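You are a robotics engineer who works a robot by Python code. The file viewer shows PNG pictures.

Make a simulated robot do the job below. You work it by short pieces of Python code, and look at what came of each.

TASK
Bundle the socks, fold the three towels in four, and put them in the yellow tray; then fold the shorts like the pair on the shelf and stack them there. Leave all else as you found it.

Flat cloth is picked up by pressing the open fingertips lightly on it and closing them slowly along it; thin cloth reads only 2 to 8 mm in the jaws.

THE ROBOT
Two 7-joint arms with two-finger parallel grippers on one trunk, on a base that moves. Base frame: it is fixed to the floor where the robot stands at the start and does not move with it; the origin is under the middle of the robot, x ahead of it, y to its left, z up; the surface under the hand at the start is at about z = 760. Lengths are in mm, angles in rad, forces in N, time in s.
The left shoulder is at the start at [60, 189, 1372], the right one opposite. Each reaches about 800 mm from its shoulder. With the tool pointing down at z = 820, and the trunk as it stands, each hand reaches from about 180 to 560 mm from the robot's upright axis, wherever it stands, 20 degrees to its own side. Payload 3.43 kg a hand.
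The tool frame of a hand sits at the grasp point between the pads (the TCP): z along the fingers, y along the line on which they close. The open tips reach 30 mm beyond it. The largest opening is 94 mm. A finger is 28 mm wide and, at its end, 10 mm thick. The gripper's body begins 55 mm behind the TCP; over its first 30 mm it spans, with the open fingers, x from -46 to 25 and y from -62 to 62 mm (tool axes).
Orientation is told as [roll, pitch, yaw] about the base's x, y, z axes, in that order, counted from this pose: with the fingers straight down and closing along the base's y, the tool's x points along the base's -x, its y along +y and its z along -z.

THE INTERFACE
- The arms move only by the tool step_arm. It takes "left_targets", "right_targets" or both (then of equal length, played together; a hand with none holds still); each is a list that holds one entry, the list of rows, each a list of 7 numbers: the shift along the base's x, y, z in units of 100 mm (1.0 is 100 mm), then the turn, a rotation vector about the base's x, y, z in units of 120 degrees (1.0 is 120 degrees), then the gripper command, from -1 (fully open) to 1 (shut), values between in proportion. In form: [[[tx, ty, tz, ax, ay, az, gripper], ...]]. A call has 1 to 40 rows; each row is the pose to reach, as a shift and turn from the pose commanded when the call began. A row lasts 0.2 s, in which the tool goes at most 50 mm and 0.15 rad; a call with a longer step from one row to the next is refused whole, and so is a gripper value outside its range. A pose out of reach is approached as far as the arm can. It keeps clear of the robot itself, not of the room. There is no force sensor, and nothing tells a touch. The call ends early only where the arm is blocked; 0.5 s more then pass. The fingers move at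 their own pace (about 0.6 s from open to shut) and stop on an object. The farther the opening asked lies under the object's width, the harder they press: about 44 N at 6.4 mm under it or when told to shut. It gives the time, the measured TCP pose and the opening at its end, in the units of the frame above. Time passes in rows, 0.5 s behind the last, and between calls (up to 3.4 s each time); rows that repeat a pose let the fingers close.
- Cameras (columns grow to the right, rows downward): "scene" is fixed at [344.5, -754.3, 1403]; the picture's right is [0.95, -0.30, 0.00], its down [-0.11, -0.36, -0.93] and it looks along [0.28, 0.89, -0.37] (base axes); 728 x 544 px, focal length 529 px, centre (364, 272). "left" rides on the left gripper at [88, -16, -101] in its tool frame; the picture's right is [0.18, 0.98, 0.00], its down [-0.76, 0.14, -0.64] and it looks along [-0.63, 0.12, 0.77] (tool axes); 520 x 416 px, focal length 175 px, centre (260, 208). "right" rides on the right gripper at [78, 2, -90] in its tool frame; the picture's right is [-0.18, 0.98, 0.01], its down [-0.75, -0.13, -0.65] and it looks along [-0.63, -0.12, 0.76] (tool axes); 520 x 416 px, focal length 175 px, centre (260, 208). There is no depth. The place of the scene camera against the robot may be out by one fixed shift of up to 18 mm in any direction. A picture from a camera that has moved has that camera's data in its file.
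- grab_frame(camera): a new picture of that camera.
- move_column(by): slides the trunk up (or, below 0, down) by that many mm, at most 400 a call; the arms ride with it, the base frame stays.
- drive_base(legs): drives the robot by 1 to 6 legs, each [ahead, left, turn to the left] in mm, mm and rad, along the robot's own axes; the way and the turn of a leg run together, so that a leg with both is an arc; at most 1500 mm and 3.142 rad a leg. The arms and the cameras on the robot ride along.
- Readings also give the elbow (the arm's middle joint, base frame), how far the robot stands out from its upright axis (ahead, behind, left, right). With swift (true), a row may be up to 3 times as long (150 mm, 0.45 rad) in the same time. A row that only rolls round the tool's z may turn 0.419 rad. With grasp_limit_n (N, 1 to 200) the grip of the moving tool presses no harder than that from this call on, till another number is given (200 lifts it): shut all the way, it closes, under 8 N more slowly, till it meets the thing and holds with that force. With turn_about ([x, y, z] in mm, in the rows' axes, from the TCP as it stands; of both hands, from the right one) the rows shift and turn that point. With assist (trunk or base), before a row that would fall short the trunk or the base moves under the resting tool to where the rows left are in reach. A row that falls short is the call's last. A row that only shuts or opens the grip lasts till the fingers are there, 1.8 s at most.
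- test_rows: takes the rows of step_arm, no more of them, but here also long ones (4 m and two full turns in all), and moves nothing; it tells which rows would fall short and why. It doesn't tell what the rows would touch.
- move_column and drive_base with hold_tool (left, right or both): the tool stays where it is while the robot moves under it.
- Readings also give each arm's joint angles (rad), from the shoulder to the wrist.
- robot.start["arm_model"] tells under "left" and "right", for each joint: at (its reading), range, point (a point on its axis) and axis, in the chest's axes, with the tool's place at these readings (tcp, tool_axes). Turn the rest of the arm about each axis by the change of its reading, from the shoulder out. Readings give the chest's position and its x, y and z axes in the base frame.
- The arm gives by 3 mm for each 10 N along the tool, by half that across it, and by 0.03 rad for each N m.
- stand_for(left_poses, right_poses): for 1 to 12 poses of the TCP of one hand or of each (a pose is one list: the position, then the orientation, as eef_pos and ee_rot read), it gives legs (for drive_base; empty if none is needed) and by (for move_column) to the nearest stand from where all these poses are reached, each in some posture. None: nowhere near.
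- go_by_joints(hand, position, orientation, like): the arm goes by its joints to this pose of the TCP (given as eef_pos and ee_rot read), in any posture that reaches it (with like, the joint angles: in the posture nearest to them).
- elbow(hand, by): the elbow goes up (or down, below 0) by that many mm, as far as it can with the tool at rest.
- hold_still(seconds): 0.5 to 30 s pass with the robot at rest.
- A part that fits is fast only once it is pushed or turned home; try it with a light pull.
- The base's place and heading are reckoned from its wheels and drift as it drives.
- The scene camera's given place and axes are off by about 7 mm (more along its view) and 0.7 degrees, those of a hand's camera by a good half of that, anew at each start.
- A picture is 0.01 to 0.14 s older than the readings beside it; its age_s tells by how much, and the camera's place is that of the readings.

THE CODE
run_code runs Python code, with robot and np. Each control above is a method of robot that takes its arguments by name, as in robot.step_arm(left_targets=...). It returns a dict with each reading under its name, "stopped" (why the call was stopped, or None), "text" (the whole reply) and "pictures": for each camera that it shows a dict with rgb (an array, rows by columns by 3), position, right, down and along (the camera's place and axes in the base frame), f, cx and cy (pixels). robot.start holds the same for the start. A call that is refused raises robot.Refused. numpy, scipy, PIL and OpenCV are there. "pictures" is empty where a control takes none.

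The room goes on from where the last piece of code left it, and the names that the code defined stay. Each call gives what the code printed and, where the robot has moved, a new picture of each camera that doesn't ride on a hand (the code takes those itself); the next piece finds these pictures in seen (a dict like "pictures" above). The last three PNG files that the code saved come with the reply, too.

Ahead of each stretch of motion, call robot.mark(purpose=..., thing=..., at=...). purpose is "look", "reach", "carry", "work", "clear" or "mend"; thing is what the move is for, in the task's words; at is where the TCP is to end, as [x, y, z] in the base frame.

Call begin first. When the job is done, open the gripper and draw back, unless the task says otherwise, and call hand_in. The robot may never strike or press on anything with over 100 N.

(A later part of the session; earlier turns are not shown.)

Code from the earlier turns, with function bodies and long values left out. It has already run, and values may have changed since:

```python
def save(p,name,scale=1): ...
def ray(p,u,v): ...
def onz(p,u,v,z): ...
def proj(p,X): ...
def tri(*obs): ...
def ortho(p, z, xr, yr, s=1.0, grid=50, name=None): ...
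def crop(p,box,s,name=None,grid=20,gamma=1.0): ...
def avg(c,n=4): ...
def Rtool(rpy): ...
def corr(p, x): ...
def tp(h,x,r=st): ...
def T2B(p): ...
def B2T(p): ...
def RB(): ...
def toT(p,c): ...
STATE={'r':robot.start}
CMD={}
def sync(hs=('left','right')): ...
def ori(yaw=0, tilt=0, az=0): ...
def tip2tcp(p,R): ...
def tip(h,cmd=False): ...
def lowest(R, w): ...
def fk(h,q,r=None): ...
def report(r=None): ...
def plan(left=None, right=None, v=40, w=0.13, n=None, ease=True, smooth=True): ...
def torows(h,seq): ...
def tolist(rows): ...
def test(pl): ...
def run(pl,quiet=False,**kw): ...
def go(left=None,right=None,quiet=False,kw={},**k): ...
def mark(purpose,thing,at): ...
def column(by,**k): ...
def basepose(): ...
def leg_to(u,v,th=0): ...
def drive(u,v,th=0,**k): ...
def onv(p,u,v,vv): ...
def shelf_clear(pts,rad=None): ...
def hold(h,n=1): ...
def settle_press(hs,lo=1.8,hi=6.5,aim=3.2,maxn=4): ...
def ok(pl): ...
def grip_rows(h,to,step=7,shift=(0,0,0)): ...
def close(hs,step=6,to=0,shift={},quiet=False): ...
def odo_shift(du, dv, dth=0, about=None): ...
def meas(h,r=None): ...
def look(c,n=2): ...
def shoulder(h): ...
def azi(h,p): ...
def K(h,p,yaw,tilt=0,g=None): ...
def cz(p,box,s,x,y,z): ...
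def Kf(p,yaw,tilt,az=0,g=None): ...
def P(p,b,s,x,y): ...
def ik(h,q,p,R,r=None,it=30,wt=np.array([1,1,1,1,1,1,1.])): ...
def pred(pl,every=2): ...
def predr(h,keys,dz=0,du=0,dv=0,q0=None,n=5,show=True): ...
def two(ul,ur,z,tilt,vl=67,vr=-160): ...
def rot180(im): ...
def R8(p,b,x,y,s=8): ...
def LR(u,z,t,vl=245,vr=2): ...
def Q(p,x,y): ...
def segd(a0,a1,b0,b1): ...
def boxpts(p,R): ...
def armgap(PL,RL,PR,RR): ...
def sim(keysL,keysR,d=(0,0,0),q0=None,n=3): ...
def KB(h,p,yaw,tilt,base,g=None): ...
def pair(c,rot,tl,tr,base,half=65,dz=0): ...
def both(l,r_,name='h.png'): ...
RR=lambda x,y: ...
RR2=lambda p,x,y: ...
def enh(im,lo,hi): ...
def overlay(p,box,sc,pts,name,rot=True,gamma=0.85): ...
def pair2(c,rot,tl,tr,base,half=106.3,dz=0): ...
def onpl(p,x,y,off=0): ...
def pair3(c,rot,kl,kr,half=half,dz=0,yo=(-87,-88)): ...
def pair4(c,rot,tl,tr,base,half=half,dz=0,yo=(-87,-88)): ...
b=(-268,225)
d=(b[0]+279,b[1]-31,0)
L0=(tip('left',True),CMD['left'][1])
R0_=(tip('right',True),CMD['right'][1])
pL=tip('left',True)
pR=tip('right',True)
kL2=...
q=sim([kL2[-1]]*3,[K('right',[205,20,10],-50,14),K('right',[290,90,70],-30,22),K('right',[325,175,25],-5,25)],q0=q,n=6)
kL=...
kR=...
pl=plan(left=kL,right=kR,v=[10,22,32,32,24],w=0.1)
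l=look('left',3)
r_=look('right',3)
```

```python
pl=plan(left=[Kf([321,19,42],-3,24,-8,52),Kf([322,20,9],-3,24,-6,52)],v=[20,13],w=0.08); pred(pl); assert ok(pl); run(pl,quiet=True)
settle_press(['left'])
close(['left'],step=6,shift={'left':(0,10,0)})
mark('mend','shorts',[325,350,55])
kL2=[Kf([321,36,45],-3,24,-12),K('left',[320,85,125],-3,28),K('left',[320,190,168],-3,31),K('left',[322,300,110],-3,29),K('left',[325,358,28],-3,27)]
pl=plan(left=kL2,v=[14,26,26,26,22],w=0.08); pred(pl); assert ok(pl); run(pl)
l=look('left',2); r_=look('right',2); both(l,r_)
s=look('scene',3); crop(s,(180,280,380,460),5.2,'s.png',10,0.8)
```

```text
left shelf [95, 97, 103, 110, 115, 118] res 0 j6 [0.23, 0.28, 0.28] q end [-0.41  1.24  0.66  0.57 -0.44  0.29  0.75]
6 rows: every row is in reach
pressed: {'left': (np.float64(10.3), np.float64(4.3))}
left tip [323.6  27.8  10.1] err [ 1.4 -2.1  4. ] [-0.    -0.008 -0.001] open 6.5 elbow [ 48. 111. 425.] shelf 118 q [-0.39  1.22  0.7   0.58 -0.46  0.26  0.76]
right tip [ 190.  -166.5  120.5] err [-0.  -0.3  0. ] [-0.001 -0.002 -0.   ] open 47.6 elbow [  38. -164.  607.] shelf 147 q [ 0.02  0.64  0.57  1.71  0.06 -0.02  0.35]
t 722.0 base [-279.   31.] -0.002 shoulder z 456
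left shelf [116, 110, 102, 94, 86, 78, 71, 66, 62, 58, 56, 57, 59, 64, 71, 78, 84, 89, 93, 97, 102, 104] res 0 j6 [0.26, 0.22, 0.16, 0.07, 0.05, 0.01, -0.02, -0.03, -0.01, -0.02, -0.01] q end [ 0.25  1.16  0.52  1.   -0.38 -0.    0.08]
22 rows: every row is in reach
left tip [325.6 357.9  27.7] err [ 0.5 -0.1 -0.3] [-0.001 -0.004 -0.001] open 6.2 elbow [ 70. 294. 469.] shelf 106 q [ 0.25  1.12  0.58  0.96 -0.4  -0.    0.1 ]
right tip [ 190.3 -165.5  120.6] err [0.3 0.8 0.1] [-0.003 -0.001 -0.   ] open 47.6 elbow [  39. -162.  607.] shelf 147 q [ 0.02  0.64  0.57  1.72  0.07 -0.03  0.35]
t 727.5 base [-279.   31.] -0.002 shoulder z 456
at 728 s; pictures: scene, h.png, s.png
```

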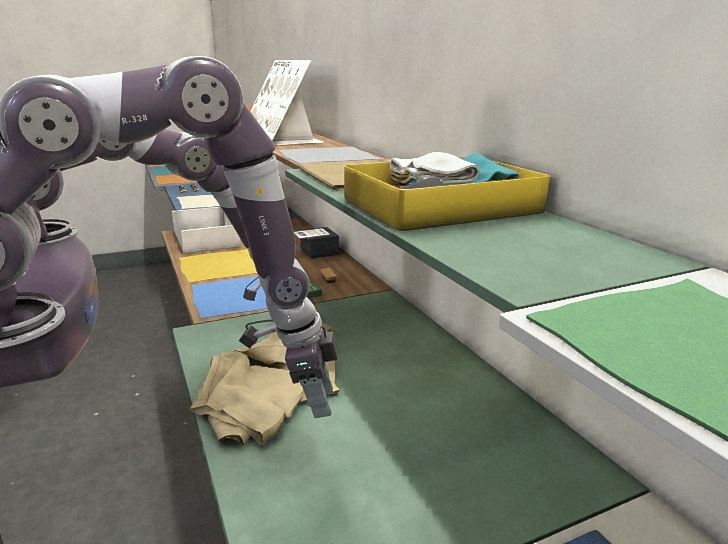

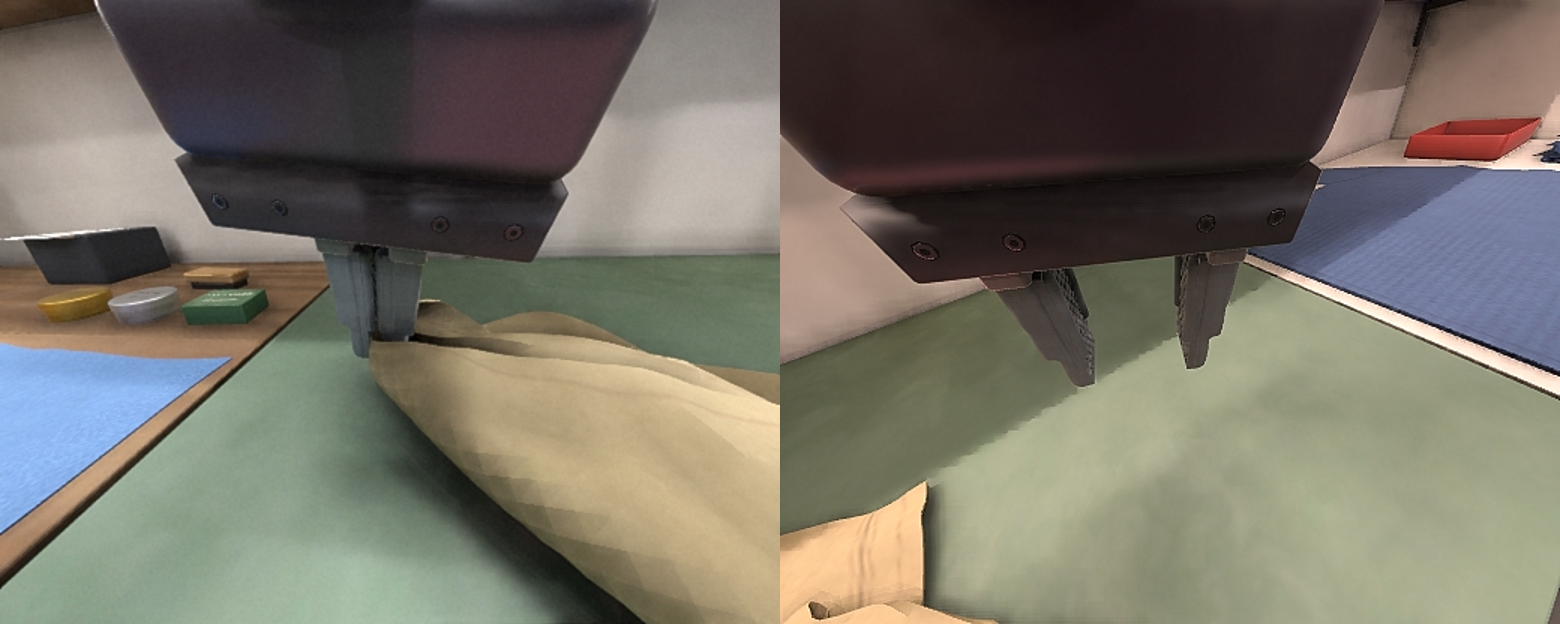

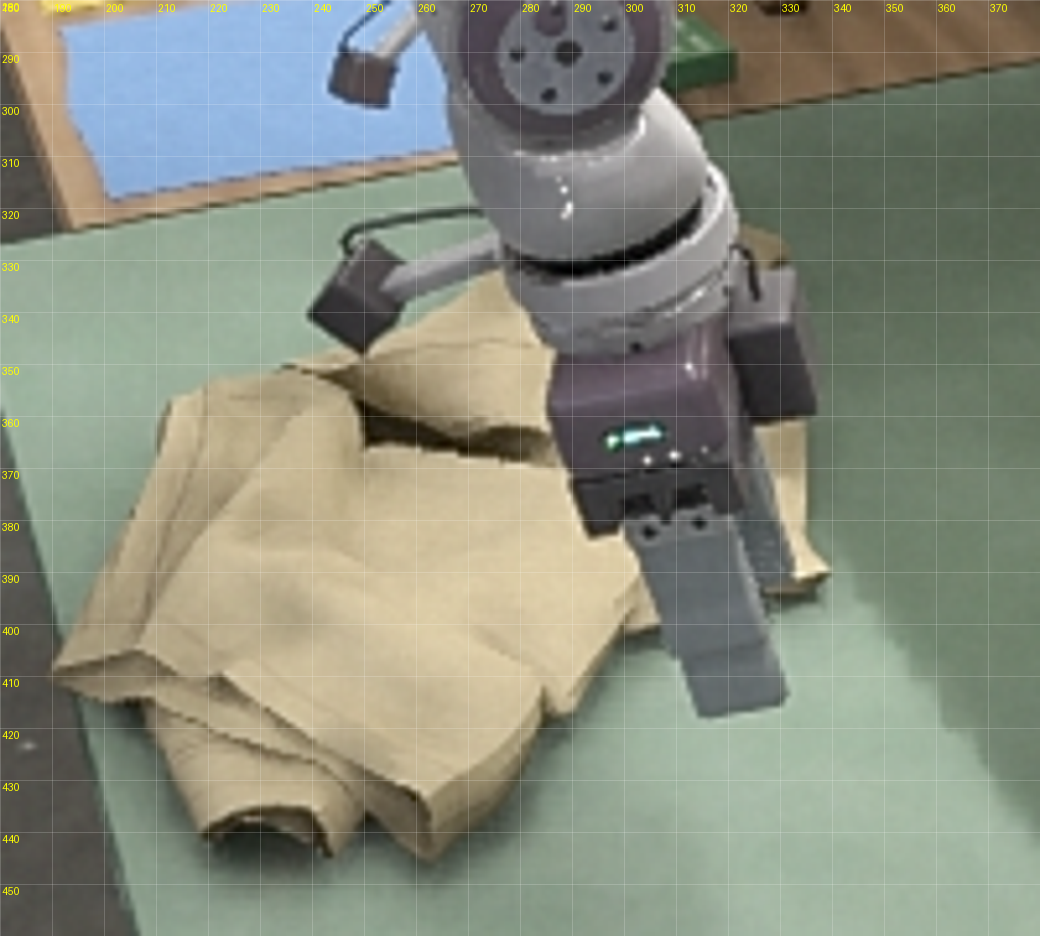

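```python
mark('mend','shorts',[215,70,40])
pl=plan(right=[K('right',[205,-40,125],-30,13,52),K('right',[220,75,115],-35,13,56)],v=32,w=0.1); pred(pl); assert ok(pl); run(pl)
l=look('left',2); r_=look('right',3); both(l,r_)
s=look('scene',3); crop(s,(180,280,380,460),5.2,'s.png',10,0.8)
ortho(r_,18,(50,400),(-130,330),2.4,25,'o.png')
```

```text
right shelf [143, 139, 135, 130, 126, 121, 118, 114, 111, 110] res 0 j6 [-0.01, -0.0, 0.03, 0.11, 0.19] q end [-0.49  1.08 -0.02  1.64  0.    0.2   1.1 ]
10 rows: every row is in reach
left tip [325.5 358.4  27.5] err [ 0.4  0.4 -0.5] [-0.003 -0.004 -0.   ] open 6.2 elbow [ 70. 295. 469.] shelf 106 q [ 0.25  1.11  0.58  0.97 -0.4  -0.    0.1 ]
right tip [219.9  75.2 115. ] err [-0.1  0.4 -0. ] [-0.006 -0.002  0.001] open 55.6 elbow [ 33. -22. 569.] shelf 112 q [-0.49  0.86  0.42  1.38 -0.03  0.26  1.13]
t 730.6 base [-279.   31.] -0.002 shoulder z 453
at 731 s; pictures: scene, h.png, s.png, o.png
```

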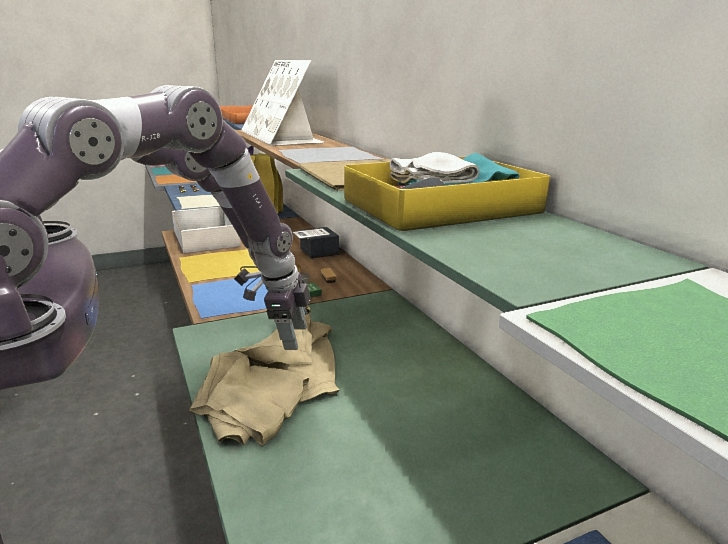

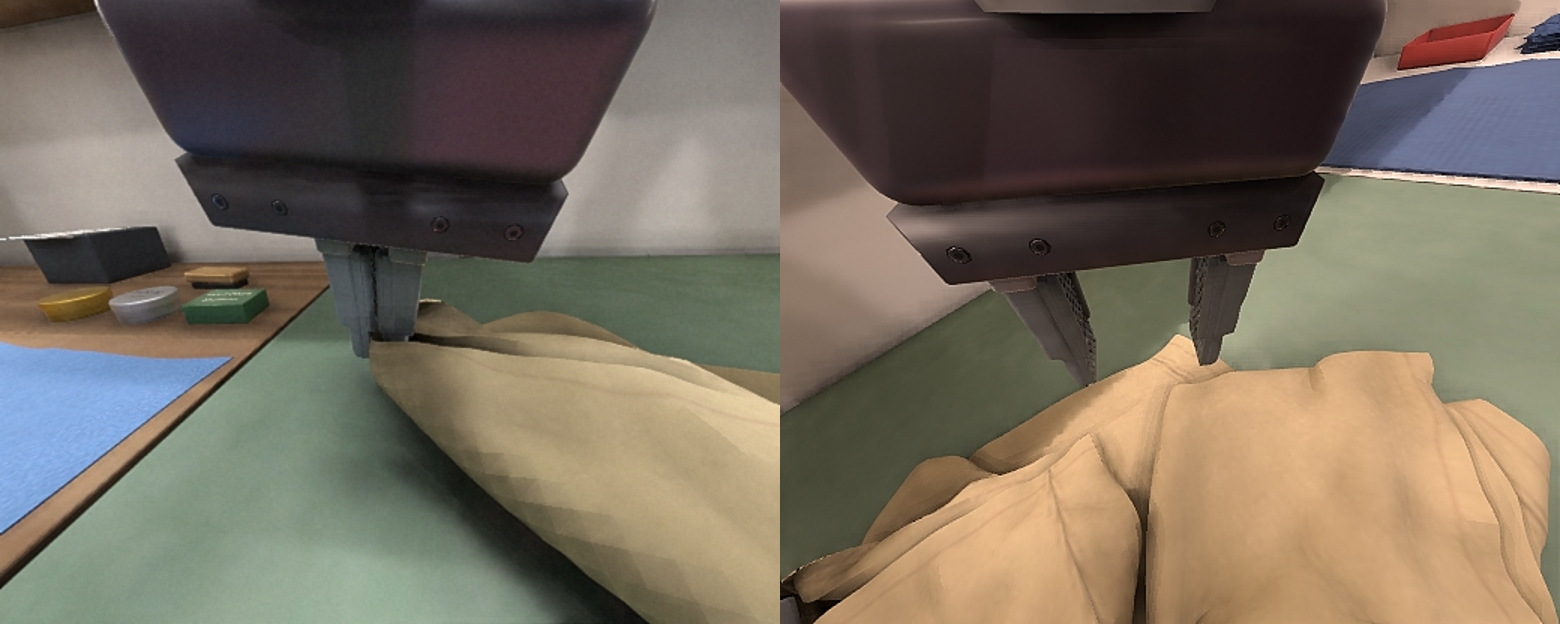

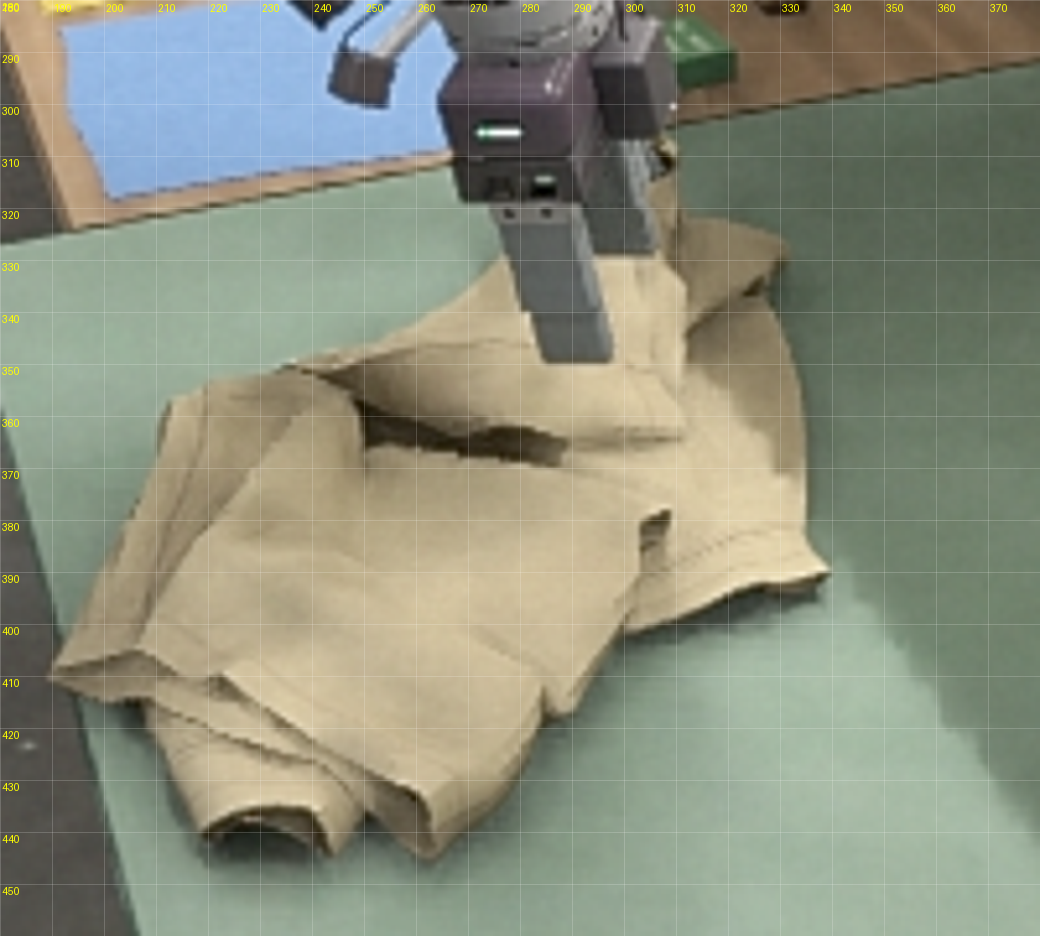

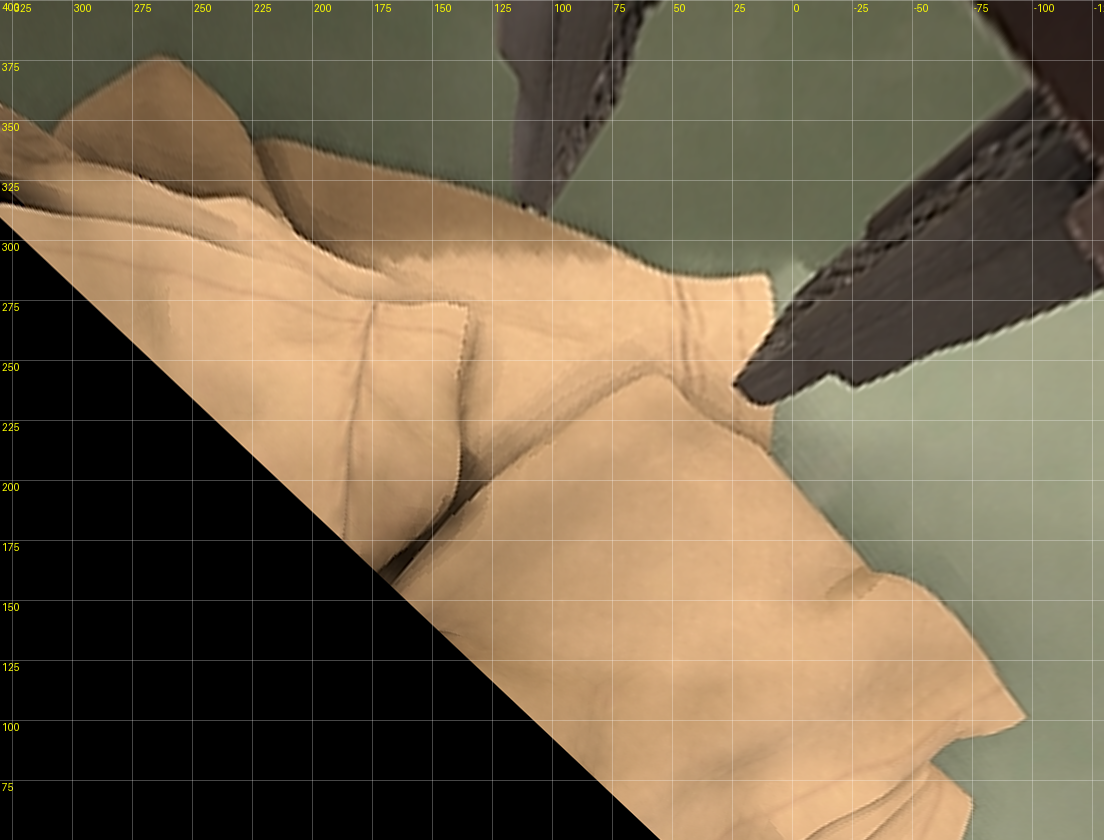

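```python
print('O inner corner',tri((s,311,364),RR2(r_,1090,435)),'I bend end',tri((s,308,378),RR2(r_,1178,385)))
kR=[Kf([220,66,55],-50,7,-50,44),Kf([220,66,10],-52,7,-62,44)]
sim([(tip('left',True),CMD['left'][1])]*2,kR,n=6)
pl=plan(right=kR,v=[22,13],w=0.09); pred(pl); assert ok(pl); run(pl)
e=(meas('right')[0]-CMD['right'][0])[2]
if e<1.2: go(right=[(tip('right',True)-[0,0,2.5],None,None)],v=10,ease=False)
r0=look('right',2)
close(['right'],step=6,shift={'right':(11,8.5,0)})
r_=look('right',2); both(r0,r_)
```

```text
O inner corner (array([272.2, 135.9,   6.9]), [4.3, 4.3]) I bend end (array([236.3,  54.9,  24.5]), [2.7, 2.7])
[325. 358.  28.] [220  66  55] res 0 gap 141 143 shelf 105 qL [ 0.2  1.  -0.4  0.   0.1] qR [-0.5  1.1 -0.2  0.6  1.6]
[325. 358.  28.] [220  66  10] res 0 gap 143 134 shelf 105 qL [ 0.2  1.  -0.4  0.   0.1] qR [-0.5  1.  -0.2  0.6  1.6]
right shelf [110, 108, 106, 105, 106, 111, 116, 120, 121] res 0 j6 [0.28, 0.41, 0.57, 0.58, 0.6] q end [-0.53  1.33  0.28  0.95 -0.22  0.6   1.62]
9 rows: every row is in reach
left tip [325.5 358.4  27.6] err [ 0.4  0.4 -0.4] [-0.001 -0.004  0.001] open 6.2 elbow [ 70. 295. 469.] shelf 106 q [ 0.25  1.11  0.59  0.97 -0.4  -0.    0.1 ]
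right tip [220.5  66.3  10.2] err [0.5 0.5 0.2] [-0.005  0.001  0.001] open 43.7 elbow [ 52.   3. 453.] shelf 122 q [-0.53  1.32  0.29  0.95 -0.22  0.6   1.63]
t 732.9 base [-279.   31.] -0.002 shoulder z 453
left tip [325.4 358.3  27.7] err [ 0.3  0.4 -0.3] [-0.001 -0.004  0.001] open 6.2 elbow [ 70. 295. 469.] shelf 106 q [ 0.25  1.11  0.59  0.97 -0.4  -0.    0.1 ]
right tip [219.8  66.6   8.7] err [-0.2  0.8  1.2] [-0.005  0.001  0.001] open 43.7 elbow [ 52.   3. 452.] shelf 122 q [-0.53  1.32  0.29  0.95 -0.22  0.6   1.63]
t 733.3 base [-279.   31.] -0.002 shoulder z 453
left tip [325.2 358.2  27.8] err [ 0.1  0.2 -0.2] [-0.001 -0.004 -0.001] open 6.2 elbow [ 70. 295. 469.] shelf 106 q [ 0.25  1.11  0.58  0.97 -0.4  -0.    0.1 ]
right tip [229.3  74.1   9.3] err [-1.7 -0.2  1.8] [-0.006  0.001 -0.002] open 7.5 elbow [ 52.   4. 441.] shelf 118 q [-0.54  1.38  0.24  0.88 -0.21  0.66  1.61]
t 735.1 base [-279.   31.] -0.002 shoulder z 453
at 735 s; pictures: scene, h.png
```

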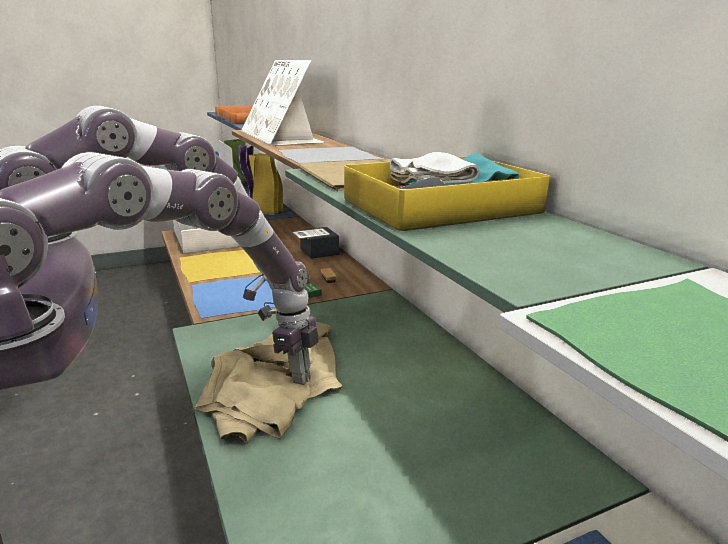

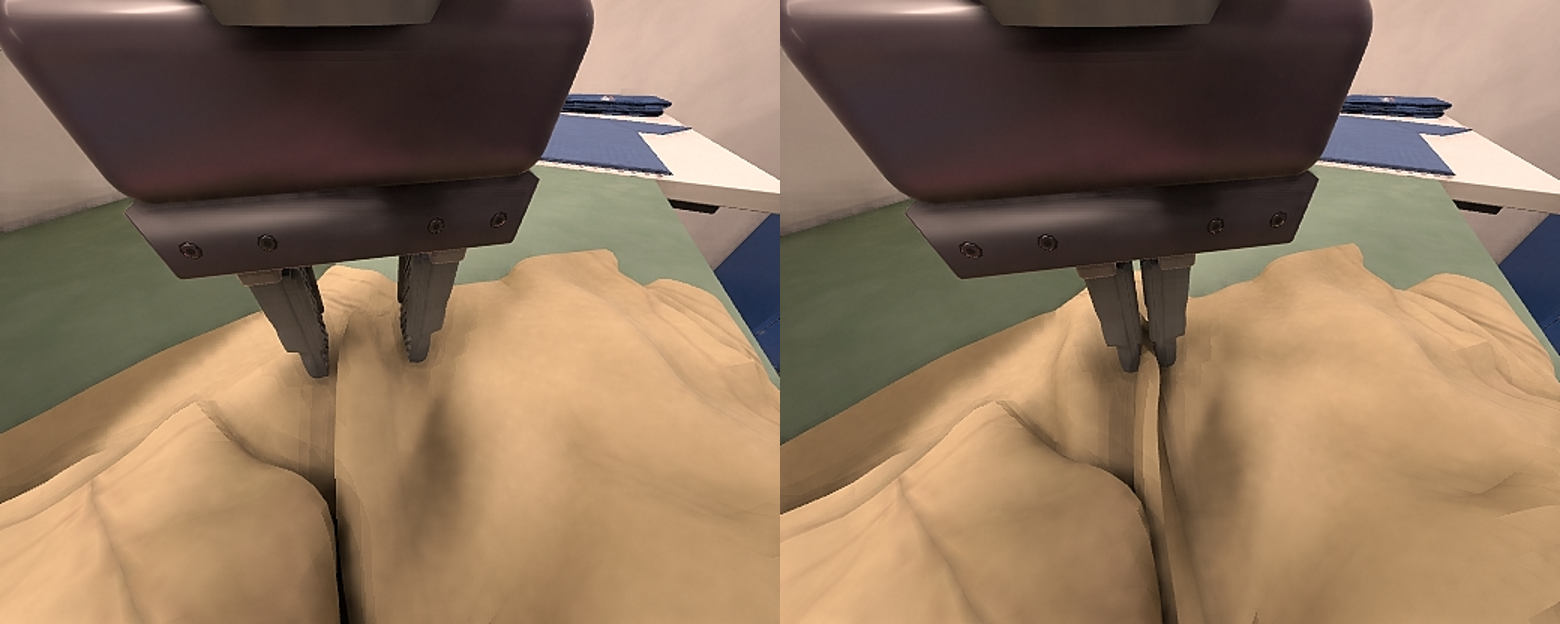

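```python
mark('mend','shorts',[325,195,50])
pl=plan(right=[Kf([232,76,28],-50,7,-50),Kf([258,90,36],-42,9,-10)],v=12,w=0.07); pred(pl); assert ok(pl); run(pl)
l=look('left',2); r_=look('right',2); both(l,r_)
s=look('scene',3); crop(s,(180,280,380,460),5.2,'s.png',10,0.8)
```

```text
right shelf [114, 110, 109, 106, 102, 99] res 0 j6 [0.65, 0.6, 0.55] q end [-0.52  1.31  0.25  0.92 -0.19  0.55  1.41]
6 rows: every row is in reach
left tip [325.9 358.9  28. ] err [ 0.8  1.  -0. ] [-0.003 -0.004 -0.   ] open 6.2 elbow [ 71. 296. 469.] shelf 106 q [ 0.25  1.11  0.58  0.98 -0.4  -0.    0.1 ]
right tip [258.   90.9  36. ] err [ 0.1  1.  -0. ] [-0.003  0.002 -0.004] open 4.7 elbow [ 54.   2. 463.] shelf 100 q [-0.53  1.3   0.26  0.93 -0.2   0.55  1.43]
t 736.6 base [-278.   31.] -0.002 shoulder z 453
at 737 s; pictures: scene, h.png, s.png
```

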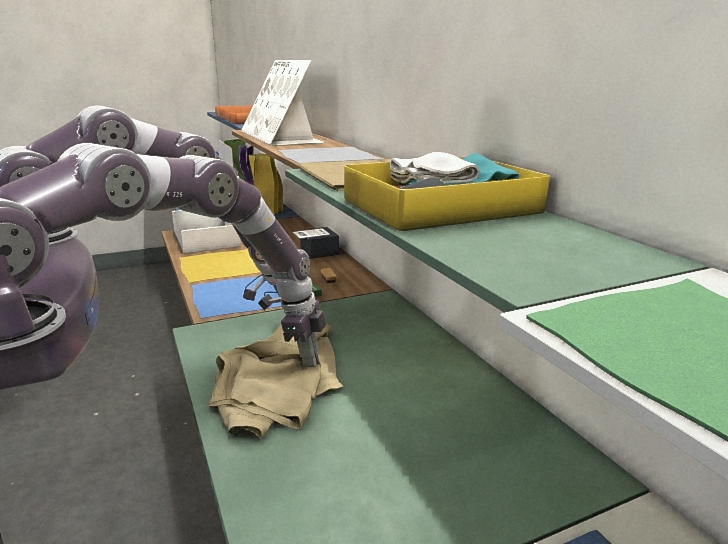

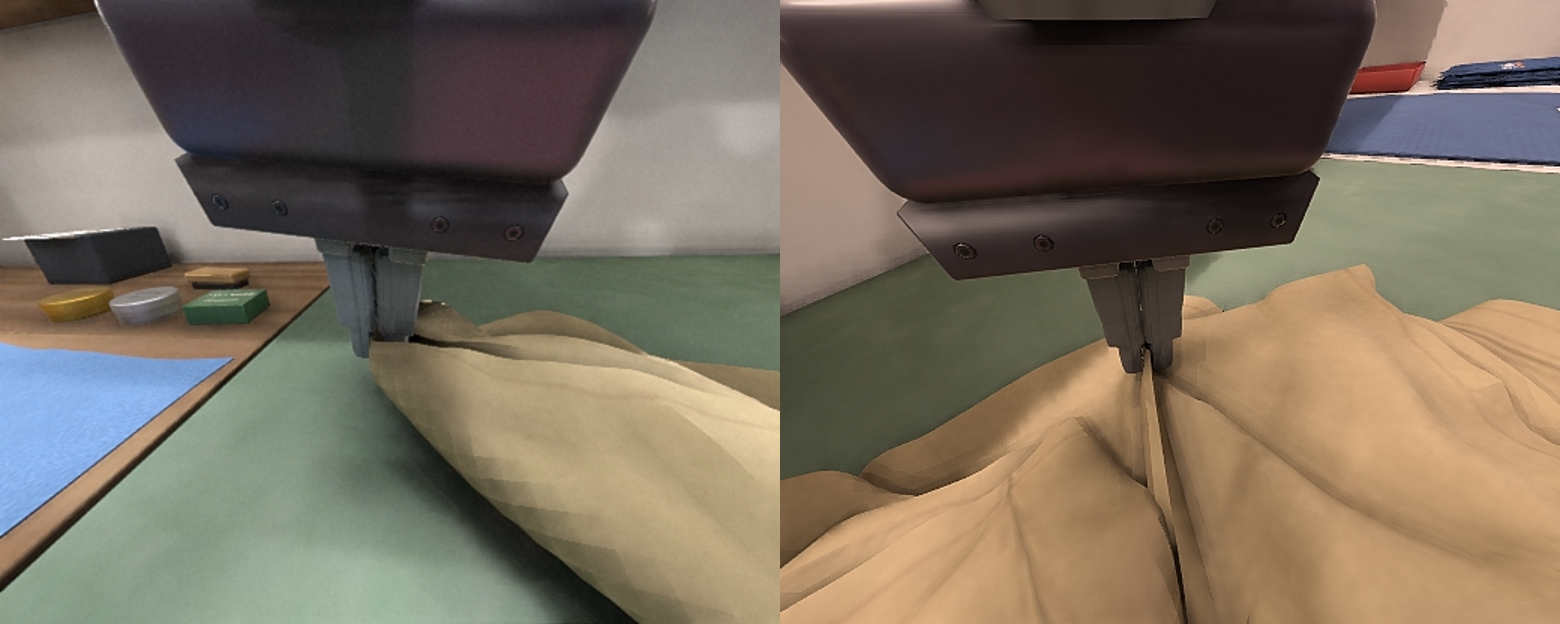

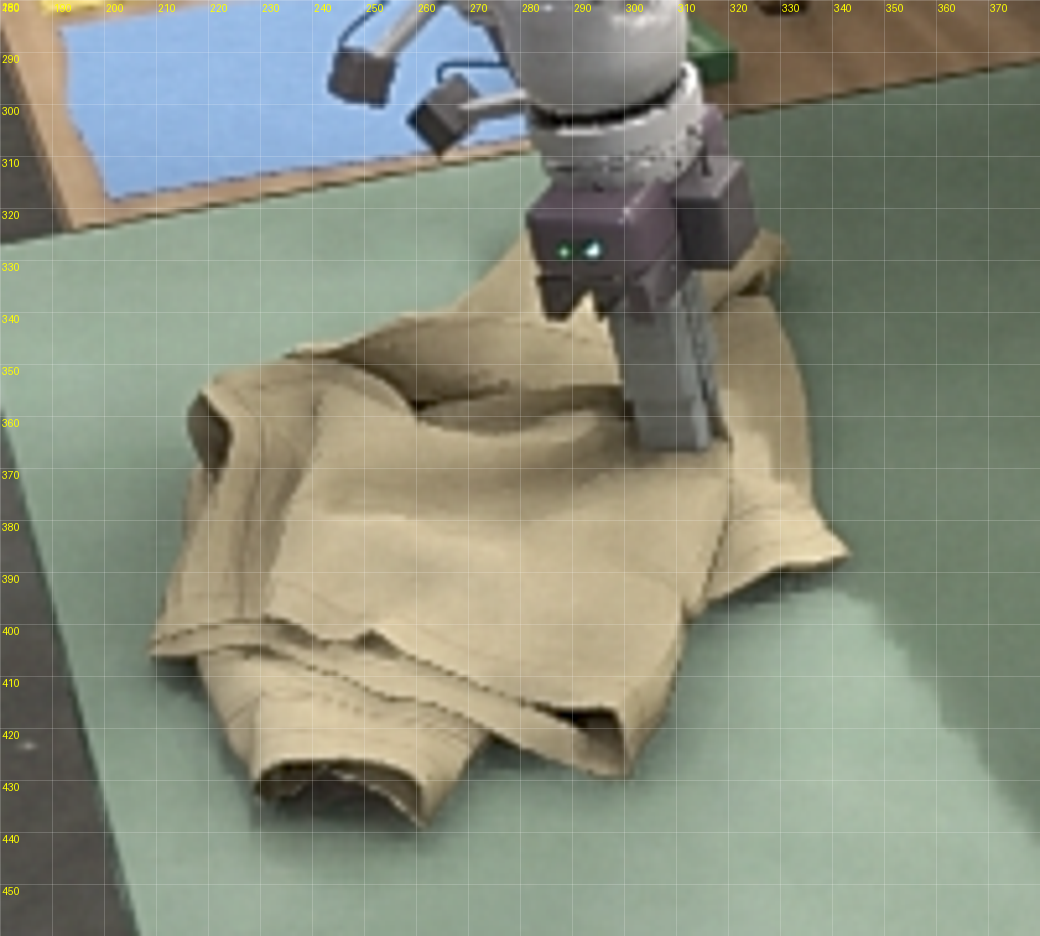

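```python
drive(-272,135,hold_tool='both'); print([x for x in STATE['r']['text'].splitlines() if 'reach' in x or 'short' in x])
kL=[K('left',[335,385,28],-3,27),K('left',[345,402,28],-3,27),K('left',[345,402,28],-3,27)]
kR=[Kf([298,125,26],-28,14,10),Kf([322,172,22],-14,20,20),Kf([332,218,22],-2,24,28)]
sim(kL,kR,n=6)
pl=plan(left=kL,right=kR,v=14,w=0.07); pred(pl); assert ok(pl); run(pl)
l=look('left',2); r_=look('right',2); both(l,r_)
s=look('scene',3); crop(s,(190,280,390,450),5.2,'s.png',10,0.8)
```

```text
left tip [325.6 356.2  28.3] err [0. 0. 0.] [0. 0. 0.] open 6.2 elbow [ 32. 327. 443.] shelf 116 q [ 0.01  0.89  1.21  0.42 -0.58  0.19  0.48]
right tip [257.6  87.6  35.8] err [0. 0. 0.] [0. 0. 0.] open 4.7 elbow [ 76.  46. 497.] shelf 94 q [-0.33  1.11  0.41  1.16 -0.24  0.33  1.29]
t 739.3 base [-273.  134.] 0.001 shoulder z 453
[]
[335 385  28] [298 125  26] res 0 gap 141 124 shelf 86 qL [ 0.1  0.9 -0.3  0.   0.1] qR [-0.4  1.  -0.1  0.3  1. ]
[345 402  28] [322 172  22] res 0 gap 129 108 shelf 86 qL [ 0.1  1.  -0.3  0.   0.1] qR [-0.4  0.9 -0.1  0.3  0.7]
[345 402  28] [332 218  22] res 0 gap 99 73 shelf 89 qL [ 0.1  1.  -0.3  0.   0.1] qR [-0.5  0.8  0.   0.3  0.5]
left shelf [114, 112, 108, 104, 99, 95, 92, 89, 89, 89, 89, 89, 89] res 0 j6 [0.18, 0.11, 0.01, -0.0, 0.0, 0.0, 0.0] q end [ 0.14  1.15  0.51  1.01 -0.3   0.    0.1 ]
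right shelf [92, 90, 88, 86, 86, 87, 88, 89, 91, 93, 94, 96, 97] res 0 j6 [0.34, 0.33, 0.32, 0.29, 0.27, 0.26, 0.26] q end [-0.46  1.45  0.2   0.81  0.05  0.26  0.45]
13 rows: every row is in reach
left tip [345.5 401.8  28. ] err [ 0.4 -0.3 -0. ] [ 0.002 -0.004  0.002] open 6.2 elbow [ 83. 365. 468.] shelf 91 q [ 0.14  1.12  0.58  0.97 -0.33  0.    0.13]
right tip [331.5 218.3  21.7] err [-0.4  0.1 -0.3] [0.004 0.004 0.003] open 4.7 elbow [ 71.  85. 428.] shelf 96 q [-0.46  1.43  0.22  0.82  0.06  0.26  0.44]
t 743.2 base [-273.  134.] -0.001 shoulder z 453
at 743 s; pictures: scene, h.png, s.png
```

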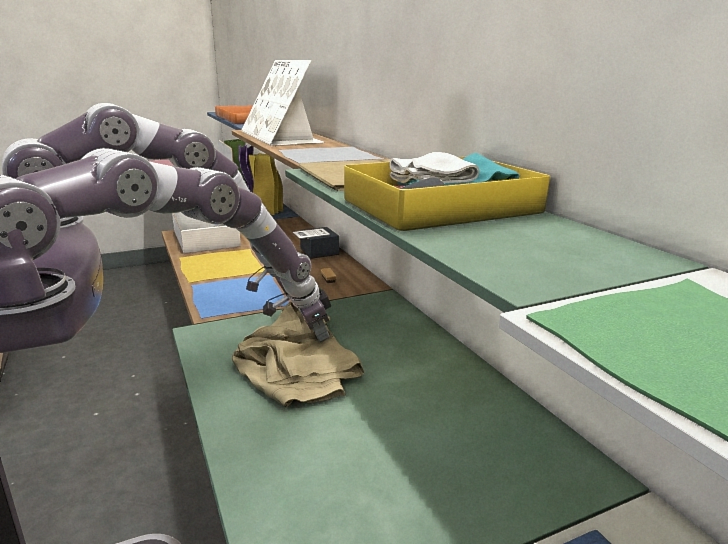

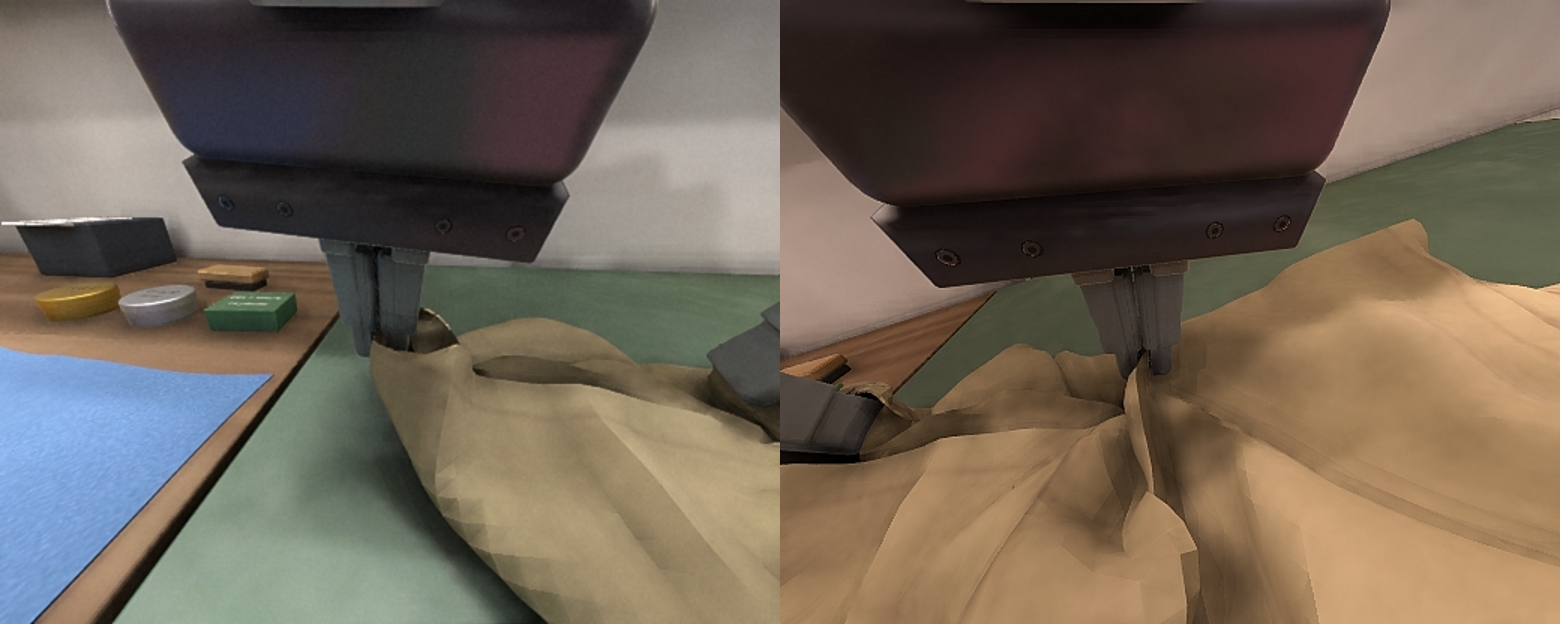

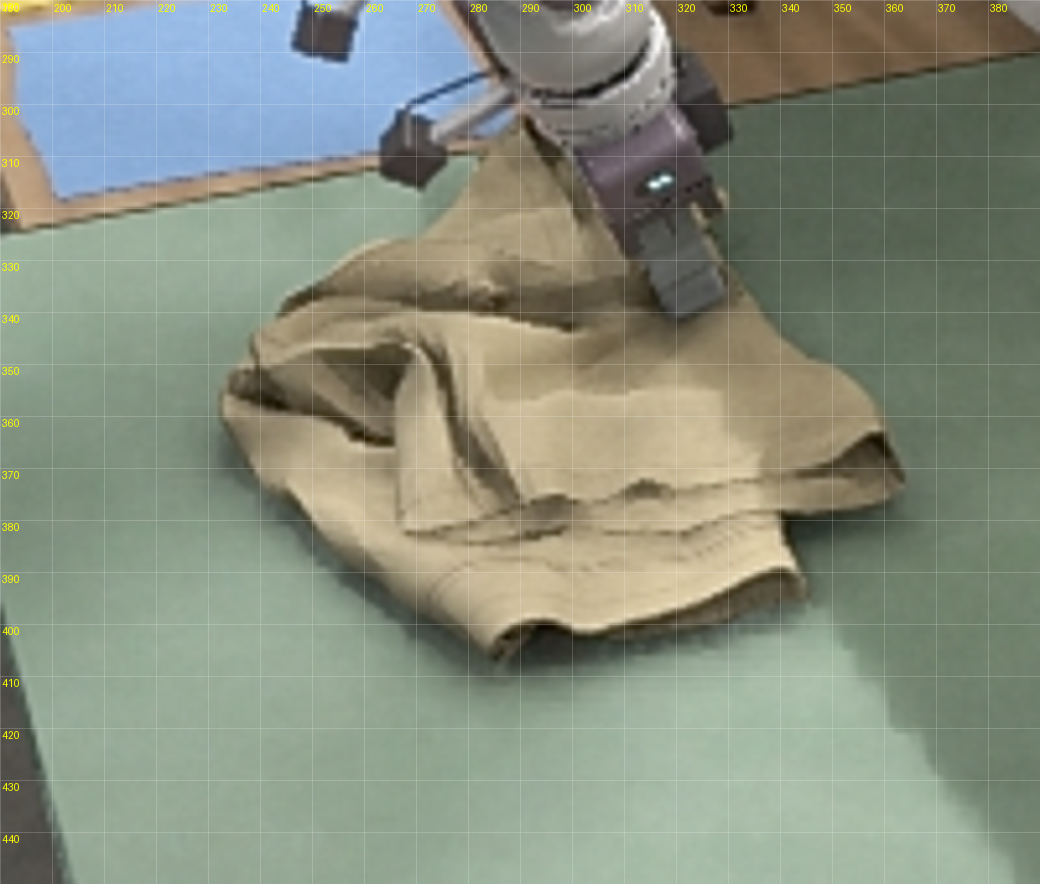

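```python
mark('work','shorts',[338,75,50])
pR=tip('right',True)
kR=[(pR+[0,0,4],CMD['right'][1],36),(pR+[-4,-2,60],CMD['right'][1],42),K('right',[270,60,125],-3,21,60),K('right',[215,-90,125],-3,16,66),K('right',[210,-100,125],-3,16,66),K('right',[210,-100,125],-3,16,66)]
kL=[None,K('left',[343,395,45],-3,27),K('left',[335,335,125],-3,30),K('left',[330,230,170],-3,32),K('left',[333,130,110],-3,28),K('left',[338,80,26],-3,26)]
kL[0]=(tip('left',True),CMD['left'][1],None)
sim(kL,kR,n=6)
pl=plan(left=kL,right=kR,v=[10,22,32,30,24,20],w=0.09); pred(pl); assert ok(pl); run(pl)
l=look('left',2); r_=look('right',2); both(l,r_)
s=look('scene',3); crop(s,(190,280,390,450),5.2,'s.png',10,0.8)
```

```text
[345. 402.  28.] [332. 218.  26.] res 0 gap 99 72 shelf 89 qL [ 0.1  1.  -0.3 -0.   0.1] qR [-0.5  0.8  0.   0.3  0.5]
[343 395  45] [328. 216.  82.] res 0 gap 86 65 shelf 66 qL [ 0.1  1.1 -0.3  0.   0.1] qR [-0.5  1.   0.   0.3  0.5]
[335 335 125] [270  60 125] res 0 gap 102 81 shelf 67 qL [ 0.   1.1 -0.3  0.   0.2] qR [-0.2  1.5  0.   0.   0.3]
[330 230 170] [215 -90 125] res 0 gap 192 167 shelf 50 qL [-0.2  1.2 -0.2  0.   0.3] qR [ 0.1  1.5  0.1  0.  -0.1]
[333 130 110] [ 210 -100  125] res 0 gap 154 127 shelf 53 qL [-0.3  1.  -0.   0.1  0.3] qR [ 0.1  1.6  0.   0.  -0.1]
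[338  80  26] [ 210 -100  125] res 0 gap 113 102 shelf 69 qL [-0.4  0.7 -0.   0.2  0.4] qR [ 0.1  1.6  0.   0.  -0.1]
left shelf [89, 89, 88, 86, 83, 81, 79, 76, 72, 67, 63, 58, 54, 51, 50, 49, 50, 54, 59, 63, 68, 73, 80, 87, 94, 97] res 0 j6 [0.0, -0.0, -0.0, -0.03, -0.02, -0.02, -0.03, -0.01, 0.06, 0.11, 0.14, 0.18, 0.22] q end [-0.42  1.27  0.51  0.68 -0.    0.23  0.37]
right shelf [96, 95, 88, 74, 65, 63, 66, 73, 81, 91, 98, 107, 116, 123, 127, 128, 129, 130, 131, 132, 132, 132, 132, 132, 132, 132] res 0 j6 [0.26, 0.26, 0.26, 0.19, 0.08, 0.03, 0.07, 0.06, 0.04, 0.04, 0.04, 0.04, 0.04] q end [ 0.11  0.51  0.8   1.51  0.05  0.04 -0.11]
26 rows: every row is in reach
left tip [338.4  79.2  26.2] err [ 0.2 -0.9  0.1] [ 0.004 -0.004  0.001] open 6.2 elbow [ 61. 200. 433.] shelf 99 q [-0.42  1.24  0.56  0.67 -0.02  0.22  0.39]
right tip [ 210.5 -100.5  124.3] err [ 0.6 -0.7 -0.6] [ 0.007  0.003 -0.001] open 65.5 elbow [ 46. -84. 607.] shelf 132 q [ 0.11  0.66  0.5   1.74 -0.2  -0.03  0.15]
t 750.2 base [-273.  134.] -0.001 shoulder z 450
at 750 s; pictures: scene, h.png, s.png
```

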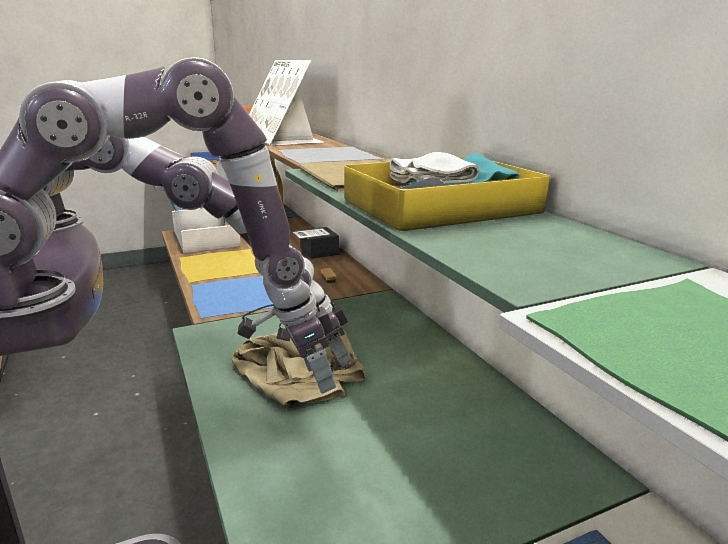

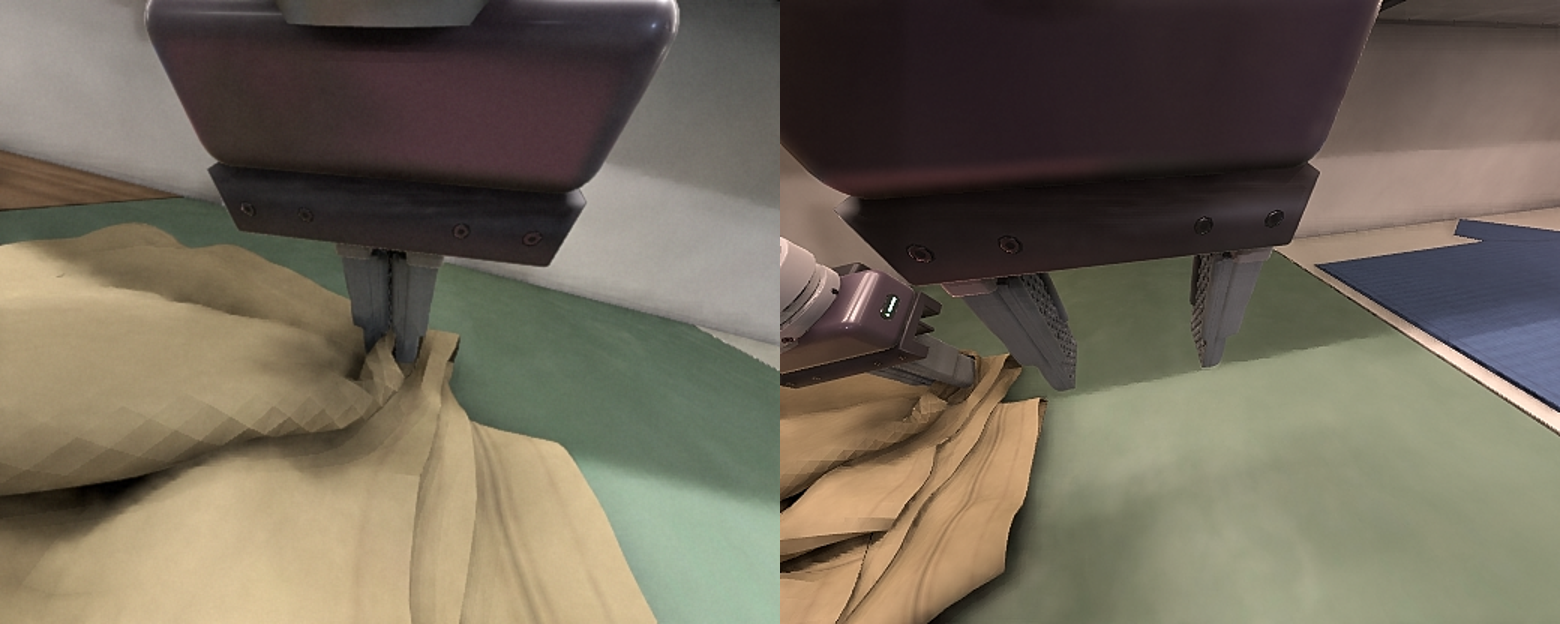

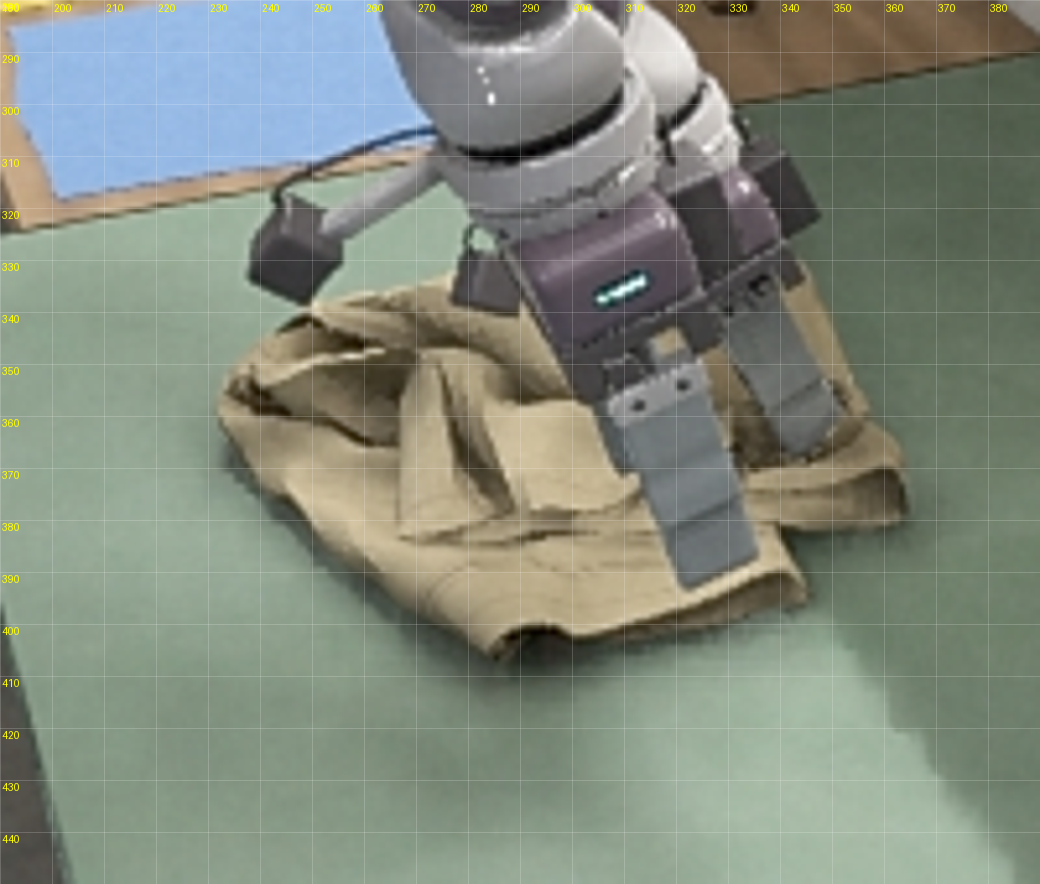

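```python
mark('reach','shorts',[165,205,40])
pL=tip('left',True)
kL=[(pL+[0,-6,4],CMD['left'][1],40),(pL+[-4,-4,60],CMD['left'][1],46),K('left',[270,140,140],-3,20,50),K('left',[215,190,150],-3,12,50)]
pl=plan(left=kL,v=[10,22,30,26],w=0.09); pred(pl); assert ok(pl); run(pl)
l=look('left',4); r_=look('right',2); both(l,r_)
s=look('scene',3); crop(s,(190,280,390,450),5.2,'s.png',10,0.8)
ortho(l,25,(80,420),(-50,320),3,25,'o.png')
```

```text
left shelf [98, 97, 93, 82, 69, 60, 60, 67, 77, 84, 92, 99, 103] res 0 j6 [0.24, 0.24, 0.25, 0.27, 0.24, 0.29, 0.32] q end [-0.3   0.45  0.85  1.32  0.    0.32  0.24]
13 rows: every row is in reach
left tip [214.8 189.3 150. ] err [-0.3 -0.5 -0. ] [-0.004 -0.003 -0.004] open 50.2 elbow [  9. 253. 605.] shelf 105 q [-0.3   0.44  0.84  1.34  0.01  0.3   0.23]
right tip [ 210.6 -100.5  124.3] err [ 0.7 -0.7 -0.6] [ 0.007  0.003 -0.001] open 65.5 elbow [ 47. -85. 607.] shelf 132 q [ 0.11  0.67  0.48  1.74 -0.21 -0.04  0.16]
t 753.3 base [-273.  134.] -0.001 shoulder z 450
at 753 s; pictures: scene, h.png, s.png, o.png
```

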